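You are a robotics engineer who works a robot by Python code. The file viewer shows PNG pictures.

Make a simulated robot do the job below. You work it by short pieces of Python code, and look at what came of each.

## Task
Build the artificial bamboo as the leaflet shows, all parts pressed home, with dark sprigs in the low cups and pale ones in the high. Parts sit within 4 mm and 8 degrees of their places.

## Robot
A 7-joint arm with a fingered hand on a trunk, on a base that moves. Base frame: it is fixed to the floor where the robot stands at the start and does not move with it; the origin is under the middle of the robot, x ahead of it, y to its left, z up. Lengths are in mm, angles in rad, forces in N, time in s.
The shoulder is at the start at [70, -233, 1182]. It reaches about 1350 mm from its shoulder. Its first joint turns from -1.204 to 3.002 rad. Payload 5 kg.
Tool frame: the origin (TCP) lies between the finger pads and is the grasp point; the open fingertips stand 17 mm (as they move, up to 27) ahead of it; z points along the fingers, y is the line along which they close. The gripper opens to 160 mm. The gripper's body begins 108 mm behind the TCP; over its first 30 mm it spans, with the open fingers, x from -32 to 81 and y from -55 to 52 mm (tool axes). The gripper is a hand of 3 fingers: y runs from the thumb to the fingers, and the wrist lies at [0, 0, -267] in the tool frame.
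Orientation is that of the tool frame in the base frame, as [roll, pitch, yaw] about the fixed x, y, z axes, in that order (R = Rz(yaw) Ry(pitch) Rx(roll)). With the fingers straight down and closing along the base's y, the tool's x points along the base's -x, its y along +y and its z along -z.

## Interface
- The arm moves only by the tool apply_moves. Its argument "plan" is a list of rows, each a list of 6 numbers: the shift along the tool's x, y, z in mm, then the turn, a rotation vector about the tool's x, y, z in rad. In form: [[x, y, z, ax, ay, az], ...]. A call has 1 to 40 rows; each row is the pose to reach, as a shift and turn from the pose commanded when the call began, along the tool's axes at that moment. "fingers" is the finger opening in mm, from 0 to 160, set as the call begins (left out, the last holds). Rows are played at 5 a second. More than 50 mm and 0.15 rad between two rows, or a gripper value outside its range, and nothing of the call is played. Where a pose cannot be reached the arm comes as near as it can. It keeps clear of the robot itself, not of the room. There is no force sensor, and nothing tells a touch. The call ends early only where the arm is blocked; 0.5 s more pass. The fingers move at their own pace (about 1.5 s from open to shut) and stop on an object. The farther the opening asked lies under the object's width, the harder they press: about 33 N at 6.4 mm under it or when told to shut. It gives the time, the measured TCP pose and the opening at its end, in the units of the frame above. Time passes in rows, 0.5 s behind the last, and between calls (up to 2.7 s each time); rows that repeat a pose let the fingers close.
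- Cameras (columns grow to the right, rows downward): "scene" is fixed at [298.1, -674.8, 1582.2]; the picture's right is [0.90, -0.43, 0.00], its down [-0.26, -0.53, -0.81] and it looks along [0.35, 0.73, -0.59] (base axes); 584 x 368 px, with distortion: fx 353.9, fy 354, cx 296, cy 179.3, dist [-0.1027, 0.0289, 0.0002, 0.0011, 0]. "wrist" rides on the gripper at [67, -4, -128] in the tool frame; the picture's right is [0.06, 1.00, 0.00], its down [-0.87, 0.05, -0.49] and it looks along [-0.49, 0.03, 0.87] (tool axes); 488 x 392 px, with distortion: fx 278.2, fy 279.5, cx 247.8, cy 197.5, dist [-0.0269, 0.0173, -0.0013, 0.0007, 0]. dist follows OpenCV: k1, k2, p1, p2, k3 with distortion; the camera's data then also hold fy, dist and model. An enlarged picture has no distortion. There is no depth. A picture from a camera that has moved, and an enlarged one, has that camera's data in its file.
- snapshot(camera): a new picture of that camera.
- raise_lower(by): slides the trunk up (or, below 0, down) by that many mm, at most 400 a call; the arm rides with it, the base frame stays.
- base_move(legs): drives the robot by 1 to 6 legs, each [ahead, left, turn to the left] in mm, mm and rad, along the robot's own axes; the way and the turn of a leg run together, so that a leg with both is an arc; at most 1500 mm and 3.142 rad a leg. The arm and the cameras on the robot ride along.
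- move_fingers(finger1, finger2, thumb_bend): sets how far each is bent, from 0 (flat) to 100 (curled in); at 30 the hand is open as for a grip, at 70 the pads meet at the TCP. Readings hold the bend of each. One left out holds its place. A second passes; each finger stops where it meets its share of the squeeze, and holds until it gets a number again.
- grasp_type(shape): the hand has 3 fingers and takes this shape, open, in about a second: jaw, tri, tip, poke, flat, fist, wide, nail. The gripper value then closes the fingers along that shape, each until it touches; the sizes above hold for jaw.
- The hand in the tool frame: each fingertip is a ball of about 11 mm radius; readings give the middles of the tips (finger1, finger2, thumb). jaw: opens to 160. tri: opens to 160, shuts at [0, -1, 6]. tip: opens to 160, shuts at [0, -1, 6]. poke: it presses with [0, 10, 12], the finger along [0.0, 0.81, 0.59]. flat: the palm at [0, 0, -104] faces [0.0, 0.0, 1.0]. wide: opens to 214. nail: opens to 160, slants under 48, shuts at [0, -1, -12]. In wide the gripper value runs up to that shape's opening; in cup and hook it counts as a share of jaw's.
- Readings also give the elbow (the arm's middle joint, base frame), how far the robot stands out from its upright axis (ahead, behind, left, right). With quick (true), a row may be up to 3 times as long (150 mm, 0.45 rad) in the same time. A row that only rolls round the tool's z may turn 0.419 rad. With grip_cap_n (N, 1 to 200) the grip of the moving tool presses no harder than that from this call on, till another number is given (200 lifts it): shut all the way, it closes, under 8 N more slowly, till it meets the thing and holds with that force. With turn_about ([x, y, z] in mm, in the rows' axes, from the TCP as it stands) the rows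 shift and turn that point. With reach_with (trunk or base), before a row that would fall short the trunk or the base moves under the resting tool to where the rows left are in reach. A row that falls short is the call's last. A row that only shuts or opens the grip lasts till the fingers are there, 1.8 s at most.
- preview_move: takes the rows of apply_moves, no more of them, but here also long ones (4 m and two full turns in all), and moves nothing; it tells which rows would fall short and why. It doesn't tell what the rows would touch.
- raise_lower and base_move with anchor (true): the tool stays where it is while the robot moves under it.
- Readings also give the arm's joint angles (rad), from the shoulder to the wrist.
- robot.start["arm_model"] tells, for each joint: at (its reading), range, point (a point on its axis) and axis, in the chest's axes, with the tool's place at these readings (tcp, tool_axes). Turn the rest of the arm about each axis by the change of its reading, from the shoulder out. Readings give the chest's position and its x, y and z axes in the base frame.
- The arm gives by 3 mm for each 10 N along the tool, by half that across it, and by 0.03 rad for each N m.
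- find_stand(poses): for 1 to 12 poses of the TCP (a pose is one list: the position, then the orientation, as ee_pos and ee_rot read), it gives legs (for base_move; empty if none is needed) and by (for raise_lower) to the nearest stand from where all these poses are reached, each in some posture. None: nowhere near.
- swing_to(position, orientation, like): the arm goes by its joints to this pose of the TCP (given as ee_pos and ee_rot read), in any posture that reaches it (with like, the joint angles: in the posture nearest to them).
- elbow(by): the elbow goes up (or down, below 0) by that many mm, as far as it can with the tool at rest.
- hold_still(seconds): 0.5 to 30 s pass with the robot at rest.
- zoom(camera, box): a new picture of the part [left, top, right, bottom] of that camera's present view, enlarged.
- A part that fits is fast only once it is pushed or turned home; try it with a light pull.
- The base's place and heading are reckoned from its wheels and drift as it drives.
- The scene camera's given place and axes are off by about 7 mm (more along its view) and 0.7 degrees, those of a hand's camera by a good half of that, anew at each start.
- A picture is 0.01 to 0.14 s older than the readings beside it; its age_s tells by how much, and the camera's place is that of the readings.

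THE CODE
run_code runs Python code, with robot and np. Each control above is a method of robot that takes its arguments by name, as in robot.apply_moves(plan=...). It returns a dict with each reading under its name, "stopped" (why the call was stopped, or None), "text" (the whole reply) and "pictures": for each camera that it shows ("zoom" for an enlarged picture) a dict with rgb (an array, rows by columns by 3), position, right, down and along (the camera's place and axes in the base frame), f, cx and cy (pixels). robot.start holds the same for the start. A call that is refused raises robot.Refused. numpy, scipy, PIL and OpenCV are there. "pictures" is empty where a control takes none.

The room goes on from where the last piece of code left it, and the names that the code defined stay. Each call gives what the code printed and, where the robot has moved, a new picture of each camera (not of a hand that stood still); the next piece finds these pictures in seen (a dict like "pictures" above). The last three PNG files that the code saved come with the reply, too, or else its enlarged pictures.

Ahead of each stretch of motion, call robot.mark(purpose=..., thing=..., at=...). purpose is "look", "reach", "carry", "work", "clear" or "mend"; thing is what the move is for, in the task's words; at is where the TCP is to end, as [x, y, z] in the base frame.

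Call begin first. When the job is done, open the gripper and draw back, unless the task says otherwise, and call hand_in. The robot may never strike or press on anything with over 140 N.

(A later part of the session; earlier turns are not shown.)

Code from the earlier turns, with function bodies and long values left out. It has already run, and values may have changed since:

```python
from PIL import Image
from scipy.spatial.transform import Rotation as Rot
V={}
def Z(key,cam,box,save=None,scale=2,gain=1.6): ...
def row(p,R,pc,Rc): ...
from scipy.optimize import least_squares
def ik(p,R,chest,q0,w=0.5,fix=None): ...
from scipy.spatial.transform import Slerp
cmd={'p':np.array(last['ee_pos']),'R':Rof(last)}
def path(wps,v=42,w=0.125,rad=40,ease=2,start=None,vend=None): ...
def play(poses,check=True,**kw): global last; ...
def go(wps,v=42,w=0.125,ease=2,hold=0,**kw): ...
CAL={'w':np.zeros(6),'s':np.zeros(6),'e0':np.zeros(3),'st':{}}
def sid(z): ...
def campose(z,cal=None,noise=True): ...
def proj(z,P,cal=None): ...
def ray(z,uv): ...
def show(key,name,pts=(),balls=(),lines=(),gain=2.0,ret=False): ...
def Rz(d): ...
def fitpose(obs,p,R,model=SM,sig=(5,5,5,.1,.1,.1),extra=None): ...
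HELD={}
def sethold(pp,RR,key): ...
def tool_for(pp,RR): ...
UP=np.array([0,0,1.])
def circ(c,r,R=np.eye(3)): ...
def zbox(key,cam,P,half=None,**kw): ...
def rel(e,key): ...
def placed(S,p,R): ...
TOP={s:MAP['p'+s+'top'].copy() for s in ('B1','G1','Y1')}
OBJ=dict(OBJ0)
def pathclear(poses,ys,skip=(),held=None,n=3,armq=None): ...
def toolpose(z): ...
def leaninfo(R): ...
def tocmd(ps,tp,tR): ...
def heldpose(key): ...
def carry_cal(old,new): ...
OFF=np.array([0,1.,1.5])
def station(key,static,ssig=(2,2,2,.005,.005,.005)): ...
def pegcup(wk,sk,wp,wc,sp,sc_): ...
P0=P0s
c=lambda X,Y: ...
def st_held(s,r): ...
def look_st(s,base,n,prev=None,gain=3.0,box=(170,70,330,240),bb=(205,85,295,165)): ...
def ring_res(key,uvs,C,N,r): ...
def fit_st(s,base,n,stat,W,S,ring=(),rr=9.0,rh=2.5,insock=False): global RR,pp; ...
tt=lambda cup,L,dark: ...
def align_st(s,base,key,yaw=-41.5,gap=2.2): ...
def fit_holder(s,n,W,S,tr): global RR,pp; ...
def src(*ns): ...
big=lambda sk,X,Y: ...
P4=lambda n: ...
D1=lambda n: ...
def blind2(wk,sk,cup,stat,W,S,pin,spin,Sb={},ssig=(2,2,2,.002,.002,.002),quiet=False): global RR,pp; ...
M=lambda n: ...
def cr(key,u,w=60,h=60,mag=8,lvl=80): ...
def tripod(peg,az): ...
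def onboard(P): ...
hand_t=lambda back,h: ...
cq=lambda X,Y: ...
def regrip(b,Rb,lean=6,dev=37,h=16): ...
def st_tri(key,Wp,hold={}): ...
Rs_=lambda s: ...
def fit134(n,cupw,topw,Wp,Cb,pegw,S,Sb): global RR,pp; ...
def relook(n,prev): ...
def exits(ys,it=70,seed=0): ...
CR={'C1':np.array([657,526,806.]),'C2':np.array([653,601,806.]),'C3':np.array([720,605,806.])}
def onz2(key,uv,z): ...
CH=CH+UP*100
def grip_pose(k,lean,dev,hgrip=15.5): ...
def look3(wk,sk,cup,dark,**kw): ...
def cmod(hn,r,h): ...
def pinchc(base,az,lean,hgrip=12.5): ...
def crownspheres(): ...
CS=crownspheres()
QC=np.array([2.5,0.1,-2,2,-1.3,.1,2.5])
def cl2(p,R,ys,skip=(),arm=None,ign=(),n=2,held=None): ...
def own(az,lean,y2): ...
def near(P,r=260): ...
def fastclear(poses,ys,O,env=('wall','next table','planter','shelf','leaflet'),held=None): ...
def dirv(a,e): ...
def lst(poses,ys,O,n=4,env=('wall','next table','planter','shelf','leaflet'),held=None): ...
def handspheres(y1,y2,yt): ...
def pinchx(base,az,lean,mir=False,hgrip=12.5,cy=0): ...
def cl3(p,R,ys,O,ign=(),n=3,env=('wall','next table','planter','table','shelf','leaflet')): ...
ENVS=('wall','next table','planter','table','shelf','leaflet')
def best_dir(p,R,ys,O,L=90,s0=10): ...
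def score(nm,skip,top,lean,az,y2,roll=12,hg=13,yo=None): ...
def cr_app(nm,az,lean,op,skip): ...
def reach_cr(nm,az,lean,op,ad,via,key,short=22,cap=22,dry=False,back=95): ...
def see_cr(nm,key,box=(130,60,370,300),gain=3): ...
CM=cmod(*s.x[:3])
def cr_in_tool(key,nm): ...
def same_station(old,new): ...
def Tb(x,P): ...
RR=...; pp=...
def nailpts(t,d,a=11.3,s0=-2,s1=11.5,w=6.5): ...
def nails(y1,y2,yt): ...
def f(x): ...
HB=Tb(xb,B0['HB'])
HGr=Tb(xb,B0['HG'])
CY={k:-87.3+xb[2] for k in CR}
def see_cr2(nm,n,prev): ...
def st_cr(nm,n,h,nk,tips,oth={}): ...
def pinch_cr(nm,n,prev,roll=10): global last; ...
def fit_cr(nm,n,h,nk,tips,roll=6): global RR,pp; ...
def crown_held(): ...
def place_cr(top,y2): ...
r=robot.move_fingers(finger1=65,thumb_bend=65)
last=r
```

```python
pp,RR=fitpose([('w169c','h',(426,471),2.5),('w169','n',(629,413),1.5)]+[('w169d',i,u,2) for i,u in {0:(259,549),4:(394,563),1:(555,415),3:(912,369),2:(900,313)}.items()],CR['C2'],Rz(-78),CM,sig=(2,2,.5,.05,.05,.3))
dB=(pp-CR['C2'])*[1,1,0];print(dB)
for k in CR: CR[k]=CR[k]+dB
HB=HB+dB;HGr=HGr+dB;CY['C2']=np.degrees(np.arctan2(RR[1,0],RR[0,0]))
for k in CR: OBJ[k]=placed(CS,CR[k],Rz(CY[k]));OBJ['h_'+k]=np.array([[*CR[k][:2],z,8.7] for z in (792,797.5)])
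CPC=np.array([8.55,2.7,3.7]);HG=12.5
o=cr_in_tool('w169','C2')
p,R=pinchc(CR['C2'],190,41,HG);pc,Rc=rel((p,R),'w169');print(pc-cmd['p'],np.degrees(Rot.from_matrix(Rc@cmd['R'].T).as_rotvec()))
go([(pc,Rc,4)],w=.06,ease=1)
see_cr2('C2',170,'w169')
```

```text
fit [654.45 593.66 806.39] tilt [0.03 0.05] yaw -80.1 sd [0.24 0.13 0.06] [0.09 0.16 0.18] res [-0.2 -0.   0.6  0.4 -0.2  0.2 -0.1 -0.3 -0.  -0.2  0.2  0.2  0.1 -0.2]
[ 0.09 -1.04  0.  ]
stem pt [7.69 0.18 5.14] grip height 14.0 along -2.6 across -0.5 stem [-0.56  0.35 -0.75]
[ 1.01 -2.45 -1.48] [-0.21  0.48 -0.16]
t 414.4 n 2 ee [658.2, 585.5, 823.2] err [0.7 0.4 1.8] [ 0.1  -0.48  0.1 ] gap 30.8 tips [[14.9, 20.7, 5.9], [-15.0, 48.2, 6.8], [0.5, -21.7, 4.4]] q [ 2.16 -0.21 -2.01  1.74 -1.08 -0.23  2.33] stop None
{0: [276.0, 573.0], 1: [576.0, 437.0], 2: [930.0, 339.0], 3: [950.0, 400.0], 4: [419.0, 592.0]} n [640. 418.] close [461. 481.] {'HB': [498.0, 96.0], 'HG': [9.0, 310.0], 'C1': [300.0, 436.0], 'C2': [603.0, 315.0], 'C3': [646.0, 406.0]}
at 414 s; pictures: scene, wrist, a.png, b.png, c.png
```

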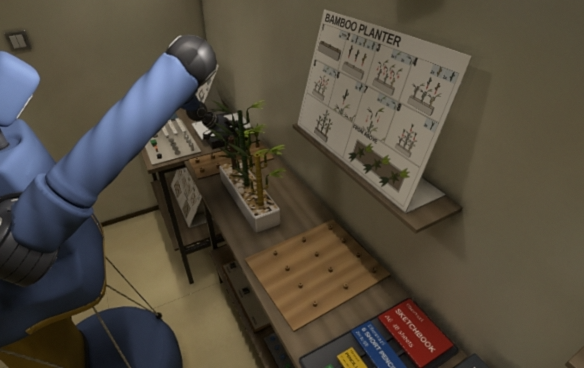

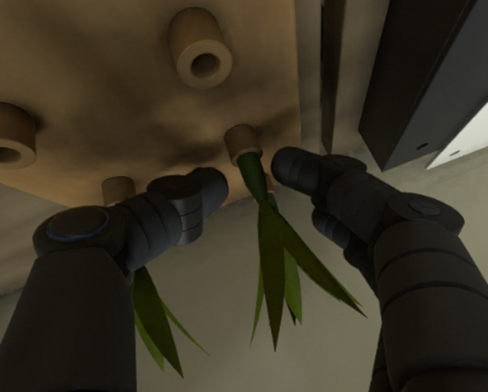

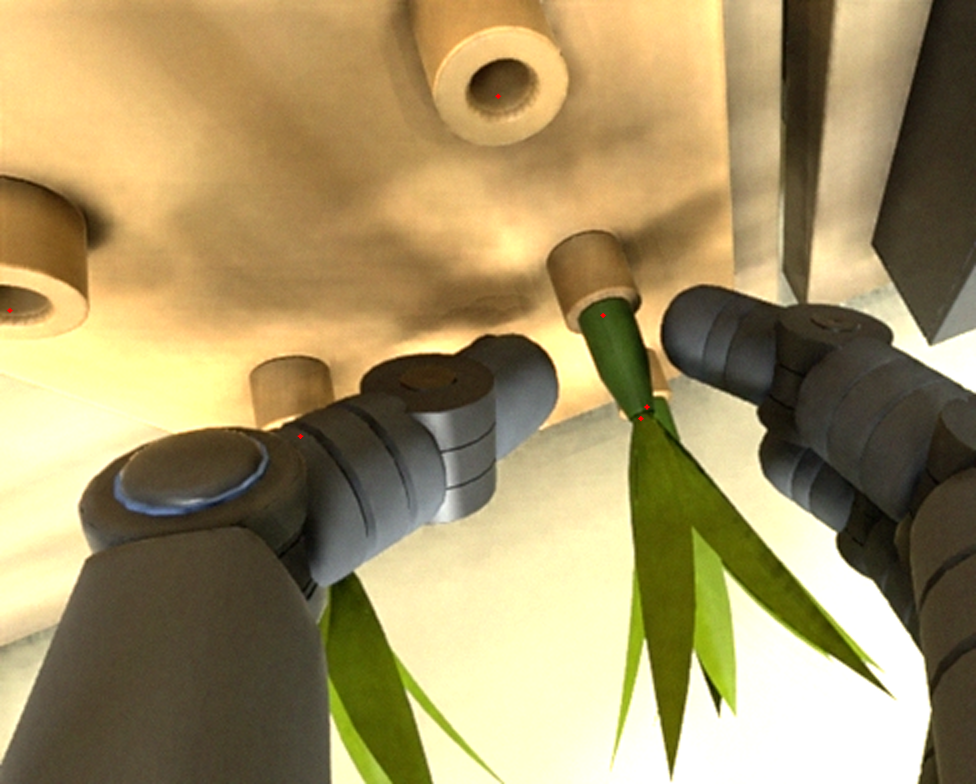

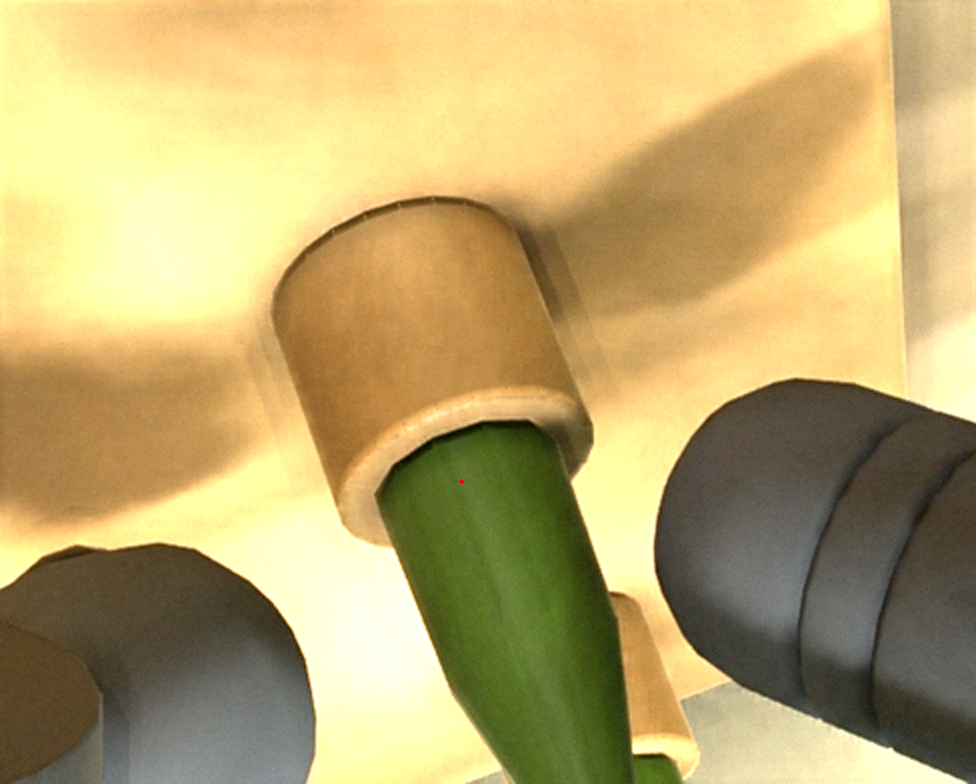

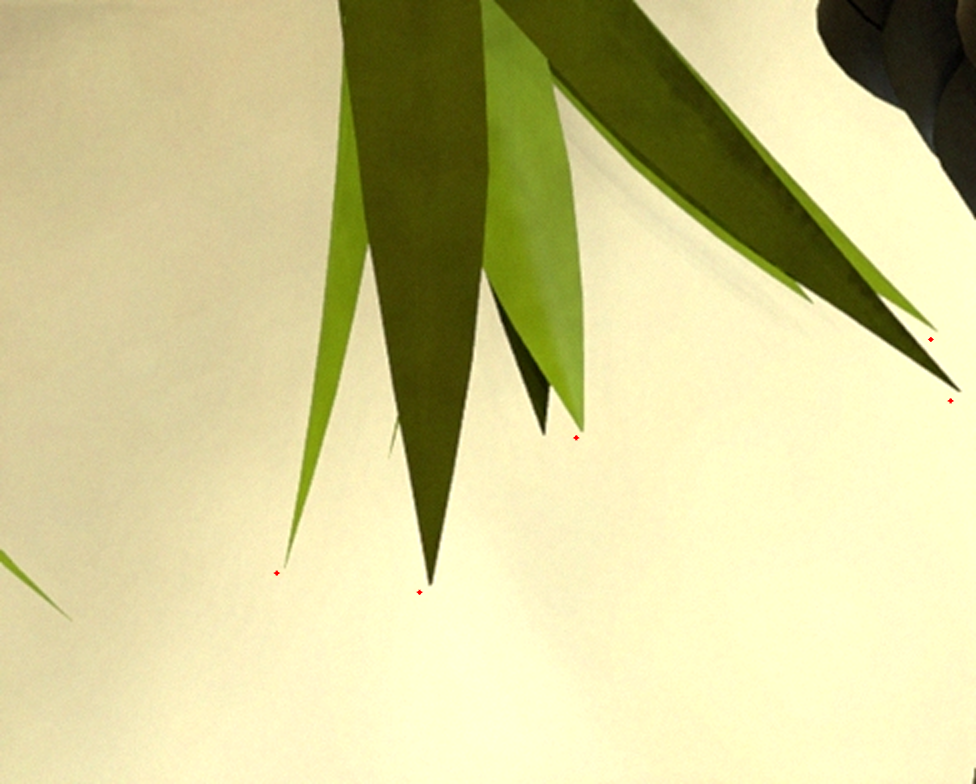

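```python
o=st_cr('C2',170,(467,472),(643,415),{0:(284,568),4:(430,585),1:(583,432),3:(961,392),2:(938,331)},{'HB':(501,85),'HG':(14,301)})
def pinch_cr(nm,n,prev,roll=8):
    global last
    r=robot.move_fingers(finger1=78,thumb_bend=72);last=r;print(r['bend'],r['fingertips'],r['t'])
    CY[nm]+=roll;see_cr2(nm,n,prev);CY[nm]-=roll;same_station(prev,'w%d'%n)
if abs(o[0])<1.2 and -.6<o[1]<1.3: pinch_cr('C2',171,'w170')
```

```text
cam [-1.27  1.    2.44] [-0.14  0.04  0.04] [0.3, -0.2, -0.2, 0.2, -0.1, -0.3, 0.1, -0.3, -0.2, -0.0, 0.4, -0.3, 0.2, 0.4, -0.1, 1.0, -1.2, 0.9]
stem pt [8.53 2.84 3.35] grip height 12.2 along 0.1 across 0.2 stem [-0.56  0.34 -0.75]
[68.0, 51.0, 71.0] [[14.6, 17.5, 4.9], [-14.3, 48.8, 6.4], [0.2, -7.3, 2.2]] 415.6
{0: [305.0, 545.0], 1: [625.0, 409.0], 2: [967.0, 319.0], 3: [922.0, 400.0], 4: [381.0, 583.0]} n [643. 412.] close [470. 463.] {'HB': [503.0, 87.0], 'HG': [13.0, 302.0], 'C1': [302.0, 431.0], 'C2': [605.0, 310.0], 'C3': [648.0, 403.0]}
at 416 s; pictures: scene, wrist, a.png, b.png, c.png
```

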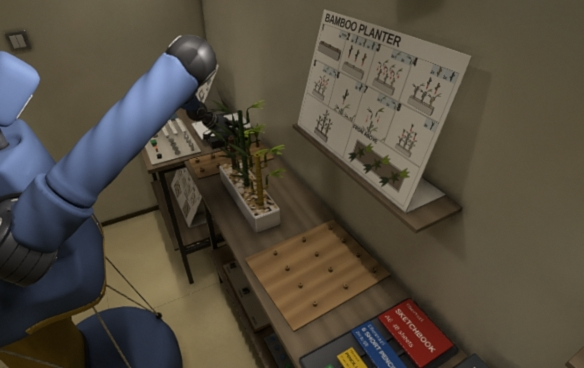

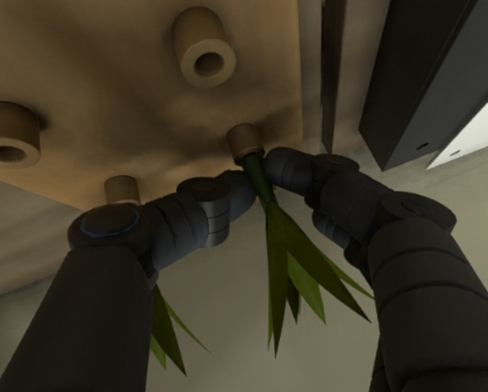

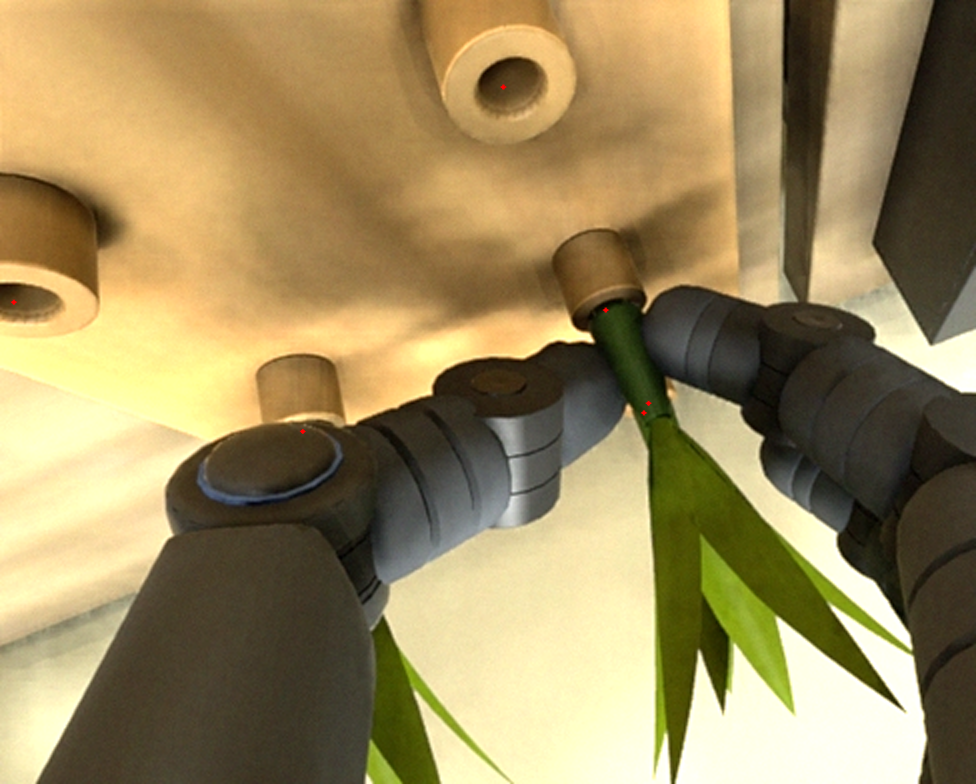

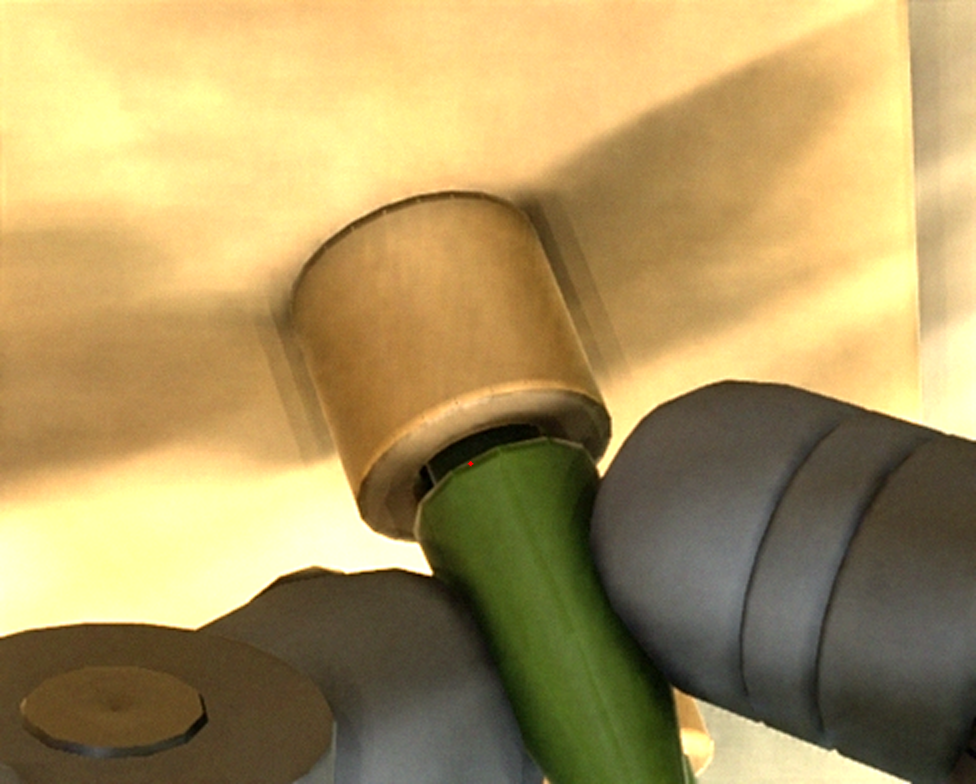

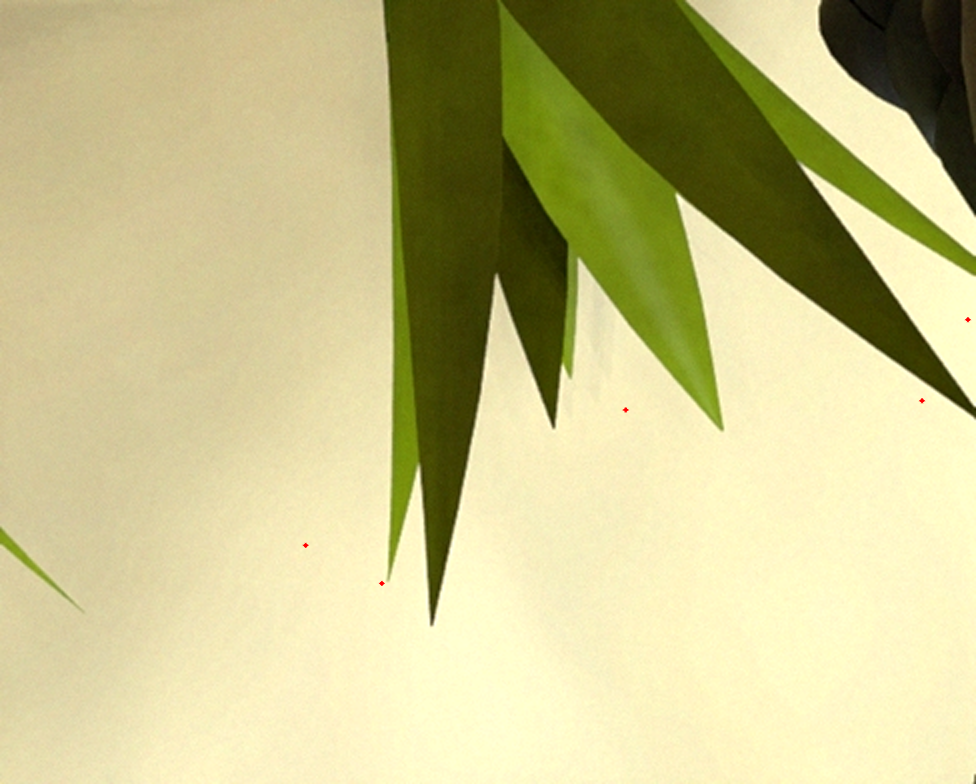

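```python
Z('w171d','wrist',[230,256,400,392]);Z('w171c','wrist',[190,100,310,196]);show('w171d','a.png',gain=3)
u=lambda uv:np.array(uv)+(np.array([200,250])-np.array([230,256]))*976/170
print({i:u(x).round() for i,x in {0:(388,582),4:(432,626),1:(723,431)}.items()})
```

```text
{0: array([216., 548.]), 4: array([260., 592.]), 1: array([551., 397.])}
at 416 s; pictures: a.png
```

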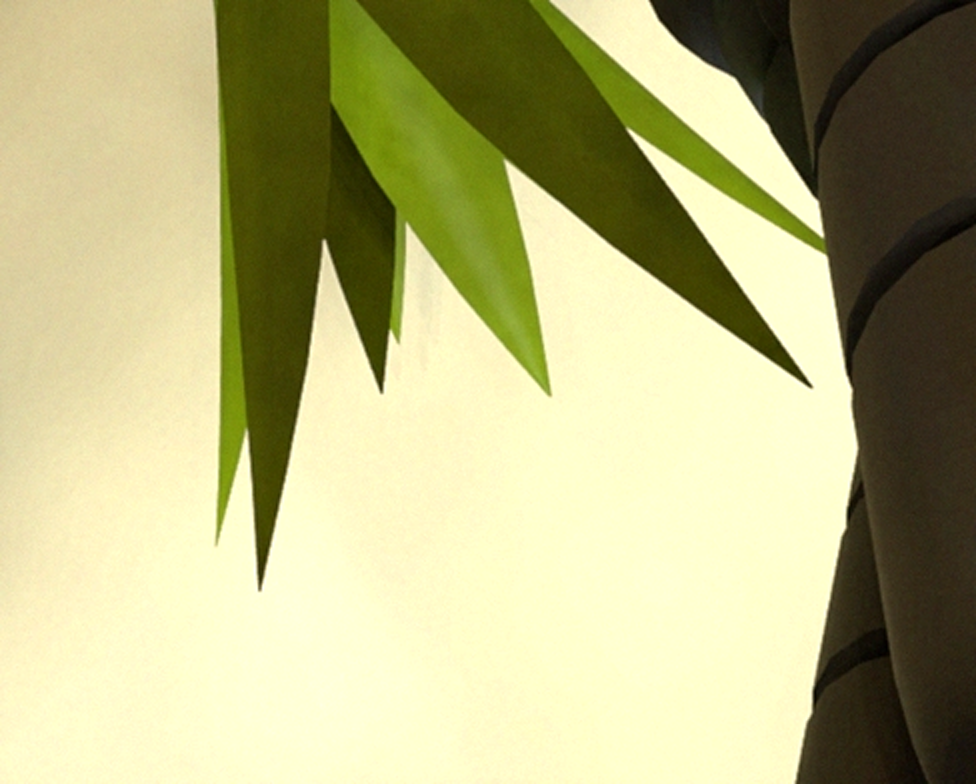

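```python
fit_cr('C2',171,(507,490),(661,421),{0:(216,546),4:(260,591),1:(551,396),3:(813,388)})
def place_cr(top,ys):
    for yaw in (-91,-87,-83):
        e=tool_for(TOP[top],Rz(yaw));q,er,pts=ik(e[0],e[1],CH,QC,w=1)
        print(yaw,leaninfo(e[1]),q.round(2),round(er,1),[x for x in lst([(e[0]+UP*h,e[1]) for h in (0,8,16,24)],ys,{o:T for o,T in near(TOP[top],170).items() if o!=top},n=4,env=ENVS,held=crown_held())])
    print('own',lst([(np.zeros(3),np.eye(3))],ys,{'own':placed(CS[6:],HELD['p'],HELD['R'])},n=3,env=()))
place_cr('Y2',(17.5,48.5,-7.5))
```

```text
fit [654.58 595.66 808.82] tilt [-1.99  1.91] yaw -66.4 sd [0.23 0.14 0.06] [0.1  0.16 0.19] res [ 0.2  0.8 -1.3 -1.  -0.1 -0.4 -0.3 -0.2  0.1 -0.2  0.6  0.3]
held [14.67  1.39 10.95] [-0.52  0.36 -0.77] grip h 10.9 stem across 1.7 line.stem -0.6
-91 (39, 168) [ 2.6   0.49 -2.03  2.27 -1.29  0.08  2.48] 0.0 [(8.2, 'th', 'p1'), (12.5, 'f2', 'p2'), (13.2, 'f2', 'p3'), (17.1, 'held', 'p1')]
-87 (39, 172) [ 2.6   0.53 -2.02  2.28 -1.26  0.07  2.4 ] 0.0 [(7.2, 'th', 'p1'), (11.6, 'f2', 'p3'), (13.8, 'f2', 'p2'), (17.1, 'held', 'p1')]
-83 (39, 176) [ 2.6   0.56 -2.02  2.29 -1.23  0.05  2.33] 0.0 [(6.2, 'th', 'p1'), (10.3, 'f2', 'p3'), (14.9, 'f2', 'p2'), (17.1, 'held', 'p1')]
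own [(-2.5, 'f2', 'own'), (8.4, 'f1', 'own'), (10.4, 'th', 'own')]
at 416 s; pictures: none, as the robot has not moved
```

```python
PEG=12.0
def carry_cr(nm,top,key,vias,ys,hover=9,pre=(-55,-8,50),lift=(-6,0,0),dry=False,yaw=-87):
    tp,tR=toolpose(key);e=tool_for(TOP[top]+UP*(PEG+hover),Rz(yaw))
    sl=Slerp([0,1],Rot.from_matrix([tR,e[1]]));Rs=lambda f:sl(f).as_matrix()
    W=[(tp+UP*15,tR,8),(tp+UP*55+lift,tR,30)]+[(np.array(v,float),Rs(f)) for v,f in vias]+[(e[0]+pre,e[1]),(e[0]+np.array(pre)*[.15,.15,0]+UP*16,e[1],25),(e[0],e[1],12)]
    ps=path(W,start=(tp,tR));pd=path(W,start=(tp,tR),v=15,w=.05,ease=5)
    cl=pathclear(pd[3:],ys,skip=(nm,'h_'+nm),held=crown_held(),n=12,armq=np.array(last['joint angles']));cl=[x for x in cl if not(x[2]=='table' and x[0]>5)];print(len(ps),cl,e[0],leaninfo(e[1]))
    pc=tocmd(ps,tp,tR)
    if dry or cl[0][0]<4: print('DRY',robot.preview_move(plan=[row(a,b,cmd['p'],cmd['R']) for a,b in pc])['text'].split('\n')[0]);return False
    robot.mark(purpose='carry',thing='crown',at=list(e[0]-UP*(PEG+hover)));play(pc);return True
YS=(17.5,48.5,-7.5)
for vias in ([((560,575,975),.2),((440,420,1075),.5),((420,230,1115),.9)],[((560,570,1000),.2),((450,430,1140),.5),((440,230,1150),.9)]):
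    carry_cr('C2','Y2','w171',vias,YS,pre=(-60,-22,50),dry=True)
```

```text
26 [(5.2, 'held', 'Y2'), (10.0, 'th', 'C1'), (13.3, 'f2', 'd2'), (13.9, 'f2', 'p2'), (17.6, 'f2', 'C3'), (17.8, 'th', 'p1'), (19.1, 'th', 'Y2'), (19.4, 'f1', 'Y2'), (20.4, 'held', 'p1'), (20.9, 'th', 'd6'), (24.2, 'f2', 'p3'), (25.0, 'held', 'C3')] [ 571.21  144.36 1073.95] (39, 172)
DRY every row is in reach
27 [(5.2, 'held', 'Y2'), (8.9, 'th', 'C1'), (10.2, 'f2', 'd2'), (13.9, 'f2', 'p2'), (16.9, 'f2', 'C3'), (17.8, 'th', 'p1'), (19.1, 'th', 'Y2'), (19.4, 'f1', 'Y2'), (20.4, 'held', 'p1'), (24.2, 'f2', 'p3'), (25.0, 'held', 'C3'), (28.2, 'f1', 'p1')] [ 571.21  144.36 1073.95] (39, 172)
DRY every row is in reach
at 416 s; pictures: scene, wrist
```

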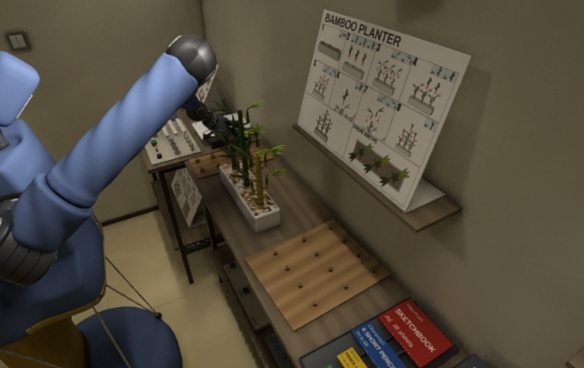

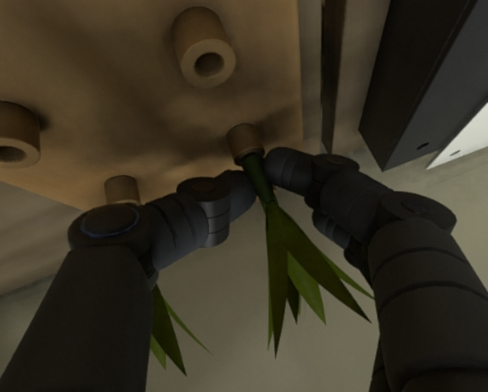

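```python
vias=[((555,592,975),.2),((420,440,1075),.5),((405,225,1112),.9)]
def look_cr(top,n,prev,cb=(205,95,315,183)):
    global P0,c
    k,sk='w%d'%n,'s%d'%n
    Z(k+'c','wrist',list(cb));Z(k,'wrist',[120,60,400,285]);Z(k+'d','wrist',[215,256,385,392]);zbox(sk,'scene',TOP[top]+UP*45);zbox(sk+'z','scene',TOP[top]+UP*16,half=16)
    if prev: carry_cal(prev,k)
    pp,RR=heldpose(k);print('pred peg-top',pp+RR@CM['peg']-TOP[top],np.degrees(RR[:2,2]))
    M={j:pp+RR@v for j,v in CM.items()}
    print('d',{j:proj(k+'d',M[j]).round().tolist() for j in range(5)},'c',{j:proj(k+'c',M[j]).round().tolist() for j in ('h','peg')},'top',proj(k+'c',TOP[top]).round(),'n',proj(k,M['n']).round())
    print('sz',{j:proj(sk+'z',M[j]).round().tolist() for j in ('h','peg','n')},'top',proj(sk+'z',TOP[top]).round(),'s',{j:proj(sk,M[j]).round().tolist() for j in range(5)})
    show(sk+'z','a.png',gain=3.4);show(k+'c','b.png',gain=3.6,pts=[M['h'],M['peg'],TOP[top]])
    a=show(k+'d','',gain=3,pts=[M[j] for j in range(5)],ret=True);Image.fromarray(a).save('c.png')
if carry_cr('C2','Y2','w171',vias,YS,pre=(-60,-22,50),lift=(-9,7,0)): look_cr('Y2',172,None)
```

```text
27 [(5.2, 'held', 'Y2'), (13.9, 'f2', 'p2'), (14.8, 'th', 'C1'), (17.8, 'th', 'p1'), (19.1, 'th', 'Y2'), (19.4, 'f1', 'Y2'), (19.8, 'f2', 'C3'), (20.4, 'held', 'p1'), (24.2, 'f2', 'p3'), (26.7, 'held', 'C3'), (28.2, 'f1', 'p1'), (28.8, 'f1', 'p2')] [ 571.21  144.36 1073.95] (39, 172)
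t 422.0 n 27 ee [570.8, 142.5, 1072.3] err [-0.1  0.4  1.8] [ 0.07 -0.09  0.06] gap 13.1 tips [[14.6, 17.5, 4.9], [-14.3, 48.8, 6.4], [0.0, -5.7, 2.3]] q [ 2.62  0.53 -2.    2.26 -1.28  0.1   2.39] stop None
pred peg-top [ 0.35 -1.77  5.62] [ 0.26 -0.28]
d {0: [302.0, 545.0], 1: [637.0, 396.0], 2: [982.0, 294.0], 3: [900.0, 389.0], 4: [345.0, 591.0]} c {'h': [420.0, 580.0], 'peg': [355.0, 426.0]} top [345. 339.] n [523. 495.]
sz {'h': [595.0, 366.0], 'peg': [601.0, 470.0], 'n': [580.0, 137.0]} top [595. 510.] s {0: [633.0, 200.0], 1: [709.0, 136.0], 2: [607.0, 89.0], 3: [468.0, 120.0], 4: [480.0, 189.0]}
at 422 s; pictures: scene, wrist, a.png, b.png, c.png
```

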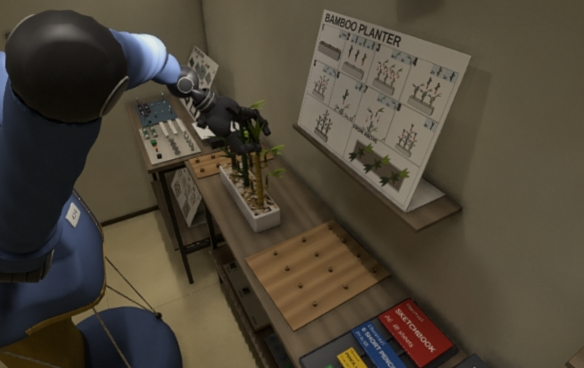

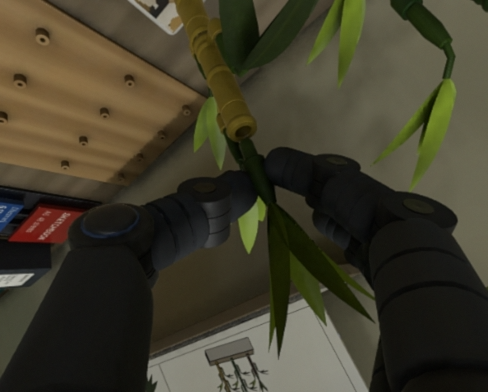

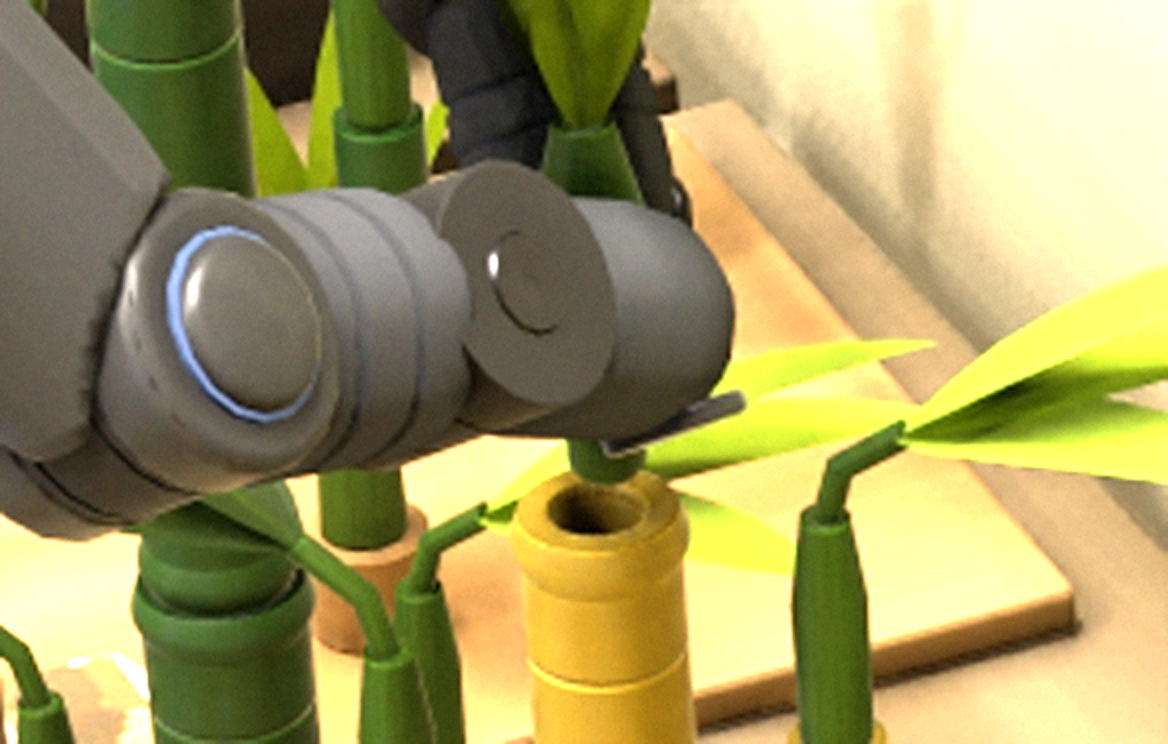

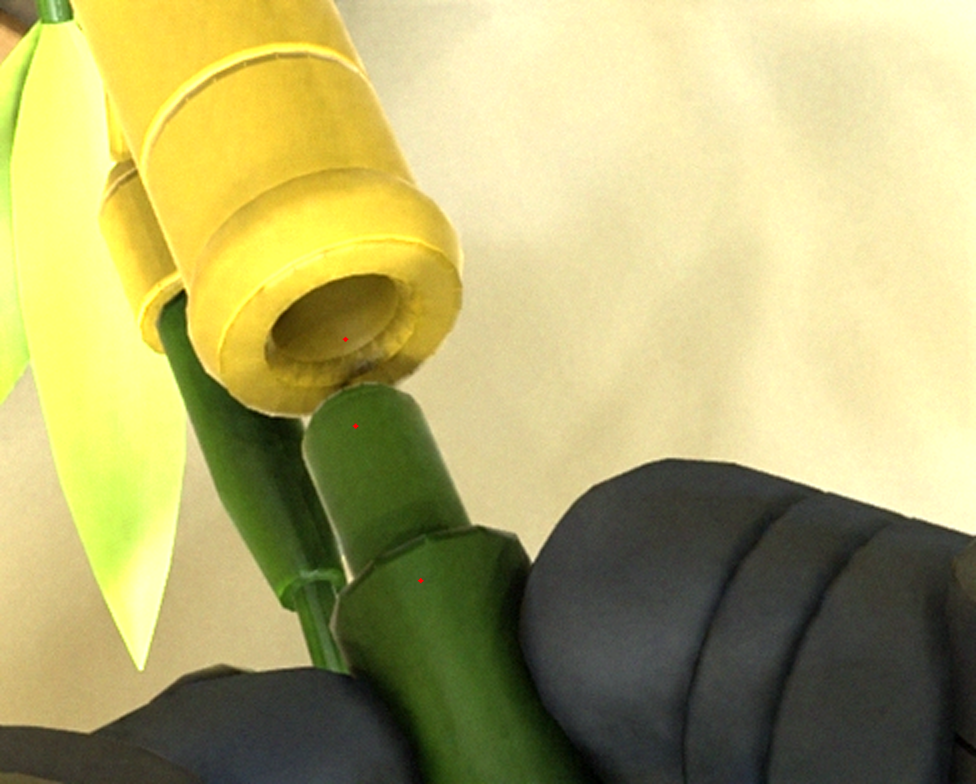

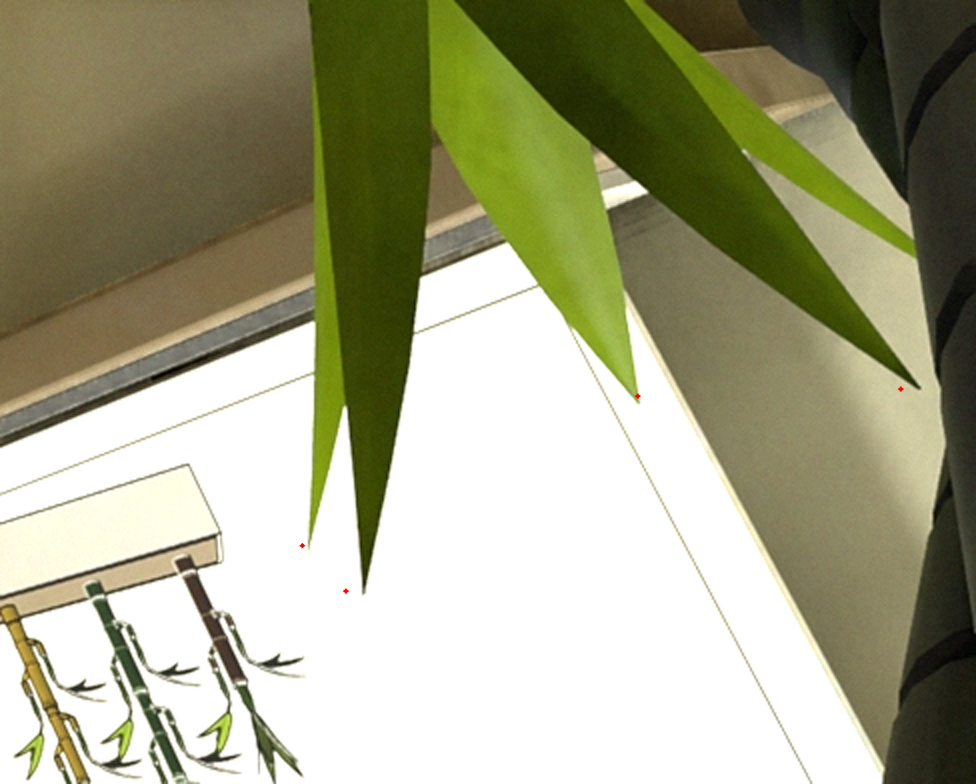

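```python
def meas_cr(top,n,C,D,S,upd=True,insock=False,nk=None,S2={}):
    global pp,RR
    k,sk='w%d'%n,'s%d'%n
    if upd and 'top' in S:
        o,d=ray(sk+'z',S['top']);t=o+d*((TOP[top]-o)@d);print('top moved',t-TOP[top]);TOP[top]=t
    if 'top' in C: station(k,[(k+'c',TOP[top],C['top'],2)],ssig=(1.5,1.5,1.5,.002,.002,.002))
    obs=[(k+'c',j,C[j],2.5) for j in ('h','peg') if j in C]+[(k+'d',j,u,2.5) for j,u in D.items()]+[(sk+'z',j,u,2) for j,u in S.items() if j!='top']+[(sk,j,u,1.5) for j,u in S2.items()]+[(k,'n',nk,2)]*(nk is not None)
    ex=lambda p,R:((p+R@[0,0,-8.]-TOP[top])[:2]/.4 if insock else np.zeros(0))
    # let the camera slide along its line of sight to the socket, too
    S_=sid(V[k]);c0=CAL['st'].get(S_,np.zeros(6)).copy();v=TOP[top]-campose(V[k])[0];v/=np.linalg.norm(v);p0,R0=heldpose(k)
    def un(x):
        CAL['st'][S_]=c0+np.r_[v*x[6],0,0,0];return p0+x[:3],Rot.from_rotvec(x[3:6]).as_matrix()@R0
    def f(x):
        p,R=un(x);return np.concatenate([x/[5,5,5,.2,.2,.3,2]]+[(proj(a,p+R@CM[j])-u)/w for a,j,u,w in obs]+[ex(p,R)])
    s=least_squares(f,np.zeros(7),x_scale=[1,1,1,.01,.01,.01,1]);pp,RR=un(s.x);sethold(pp,RR,k)
    print('slide',s.x[6].round(2),'res',s.fun[7:].round(1));print('tilt',np.degrees(RR[:2,2]),'yaw',np.degrees(np.arctan2(RR[1,0],RR[0,0])).round(1),'peg-top',pp+RR@CM['peg']-TOP[top],'base-top',pp-TOP[top],'held',HELD['p'])
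CM['peg']=np.array([0,0,-12.4])
meas_cr('Y2',172,{'top':(340,328),'peg':(356,415),'h':(431,583)},{0:(309,548),4:(364,595),1:(639,404),3:(921,389)},{'top':(598,510),'peg':(606,466),'n':(581,128)})
pegcup('w172c','s172z',(356,415),(340,328),(606,466),(598,510))
M={j:pp+RR@v for j,v in CM.items()}
show('w172c','b.png',gain=3.4,lines=[circ(TOP['Y2'],4.8,np.eye(3)),circ(TOP['Y2'],8,np.eye(3)),circ(M['peg'],3.1,RR),circ(M['peg']+RR[:,2],3.9,RR),circ(M['h'],5.8,RR)])
show('s172','a.png',gain=3.2,pts=list(M.values()))
```

```text
top moved [ 0.27 -0.09  0.  ]
cam [ 0.49 -0.14  0.69] [-0.   -0.01  0.  ] [0.0, 0.0]
slide 0.51 res [-1.6 -1.8  1.1  1.3 -0.8  1.4 -0.6  0.   0.5 -1.6  0.5 -0.3 -0.5 -1.   1.2 -0.4]
tilt [ 0.31 -0.15] yaw -88.1 peg-top [ 0.6  -1.42  6.02] base-top [ 0.67 -1.45 18.42] held [15.04  1.75 10.38]
peg [ 571.71  152.43 1043.07] [0.06 0.06] cup [ 571.08  153.91 1037.33] [0. 0.] d [ 0.63 -1.48  5.75]
at 422 s; pictures: b.png, a.png
```

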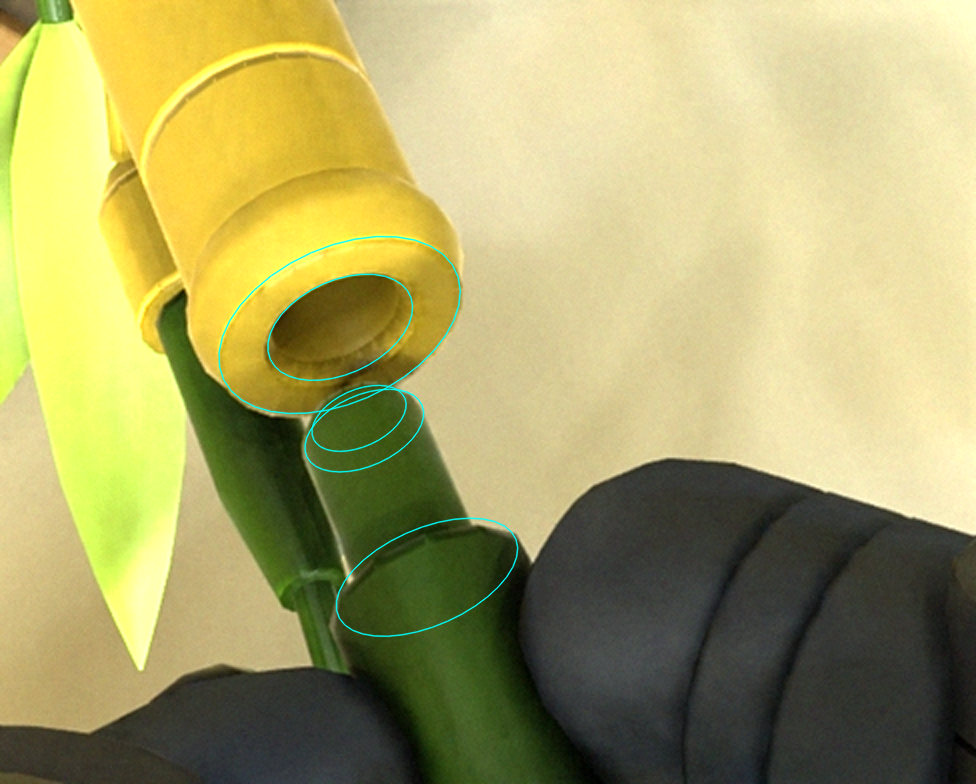

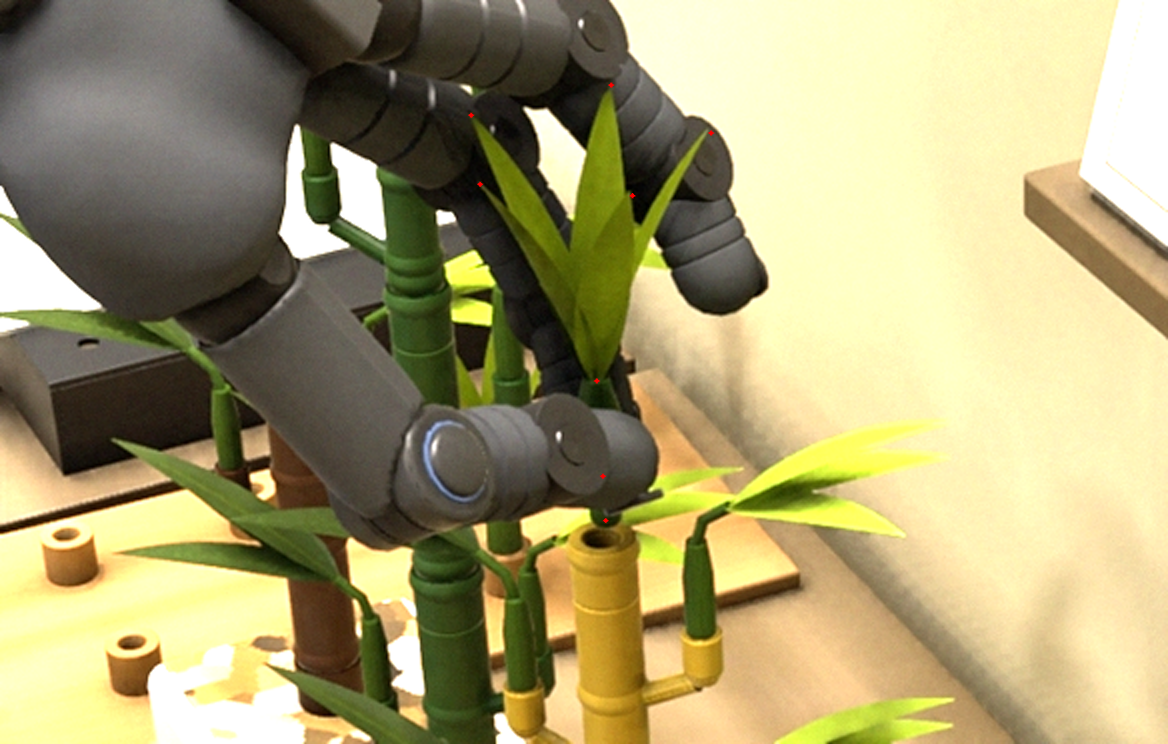

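```python
def align_cr(top,key,gap=1.5,yaw=-87):
    e=tool_for(TOP[top]+UP*(12.4+gap),Rz(yaw));pc,Rc=rel(e,key);print('move',pc-cmd['p'],np.degrees(Rot.from_matrix(Rc@cmd['R'].T).as_rotvec()))
    go([(pc,Rc,4)],w=.04,ease=1)
align_cr('Y2','w172',gap=1.6,yaw=-87.5)
look_cr('Y2',173,'w172')
```

```text
move [-0.64  1.5  -4.39] [-0.15 -0.31  0.6 ]
t 423.2 n 3 ee [570.0, 144.7, 1068.7] err [-0.2  1.1  2.6] [ 0.01 -0.15 -0.17] gap 13.1 tips [[14.6, 17.5, 4.9], [-14.3, 48.8, 6.4], [0.0, -5.7, 2.3]] q [ 2.62  0.53 -2.    2.28 -1.27  0.09  2.39] stop None
pred peg-top [-1.12 -0.38  2.46] [-0.19  0.01]
d {0: [307.0, 551.0], 1: [640.0, 400.0], 2: [990.0, 296.0], 3: [922.0, 388.0], 4: [363.0, 595.0]} c {'h': [427.0, 578.0], 'peg': [359.0, 418.0]} top [359. 391.] n [526. 495.]
sz {'h': [575.0, 387.0], 'peg': [583.0, 493.0], 'n': [558.0, 158.0]} top [594. 510.] s {0: [619.0, 209.0], 1: [696.0, 145.0], 2: [596.0, 98.0], 3: [456.0, 130.0], 4: [466.0, 199.0]}
at 423 s; pictures: scene, wrist, a.png, b.png, c.png
```

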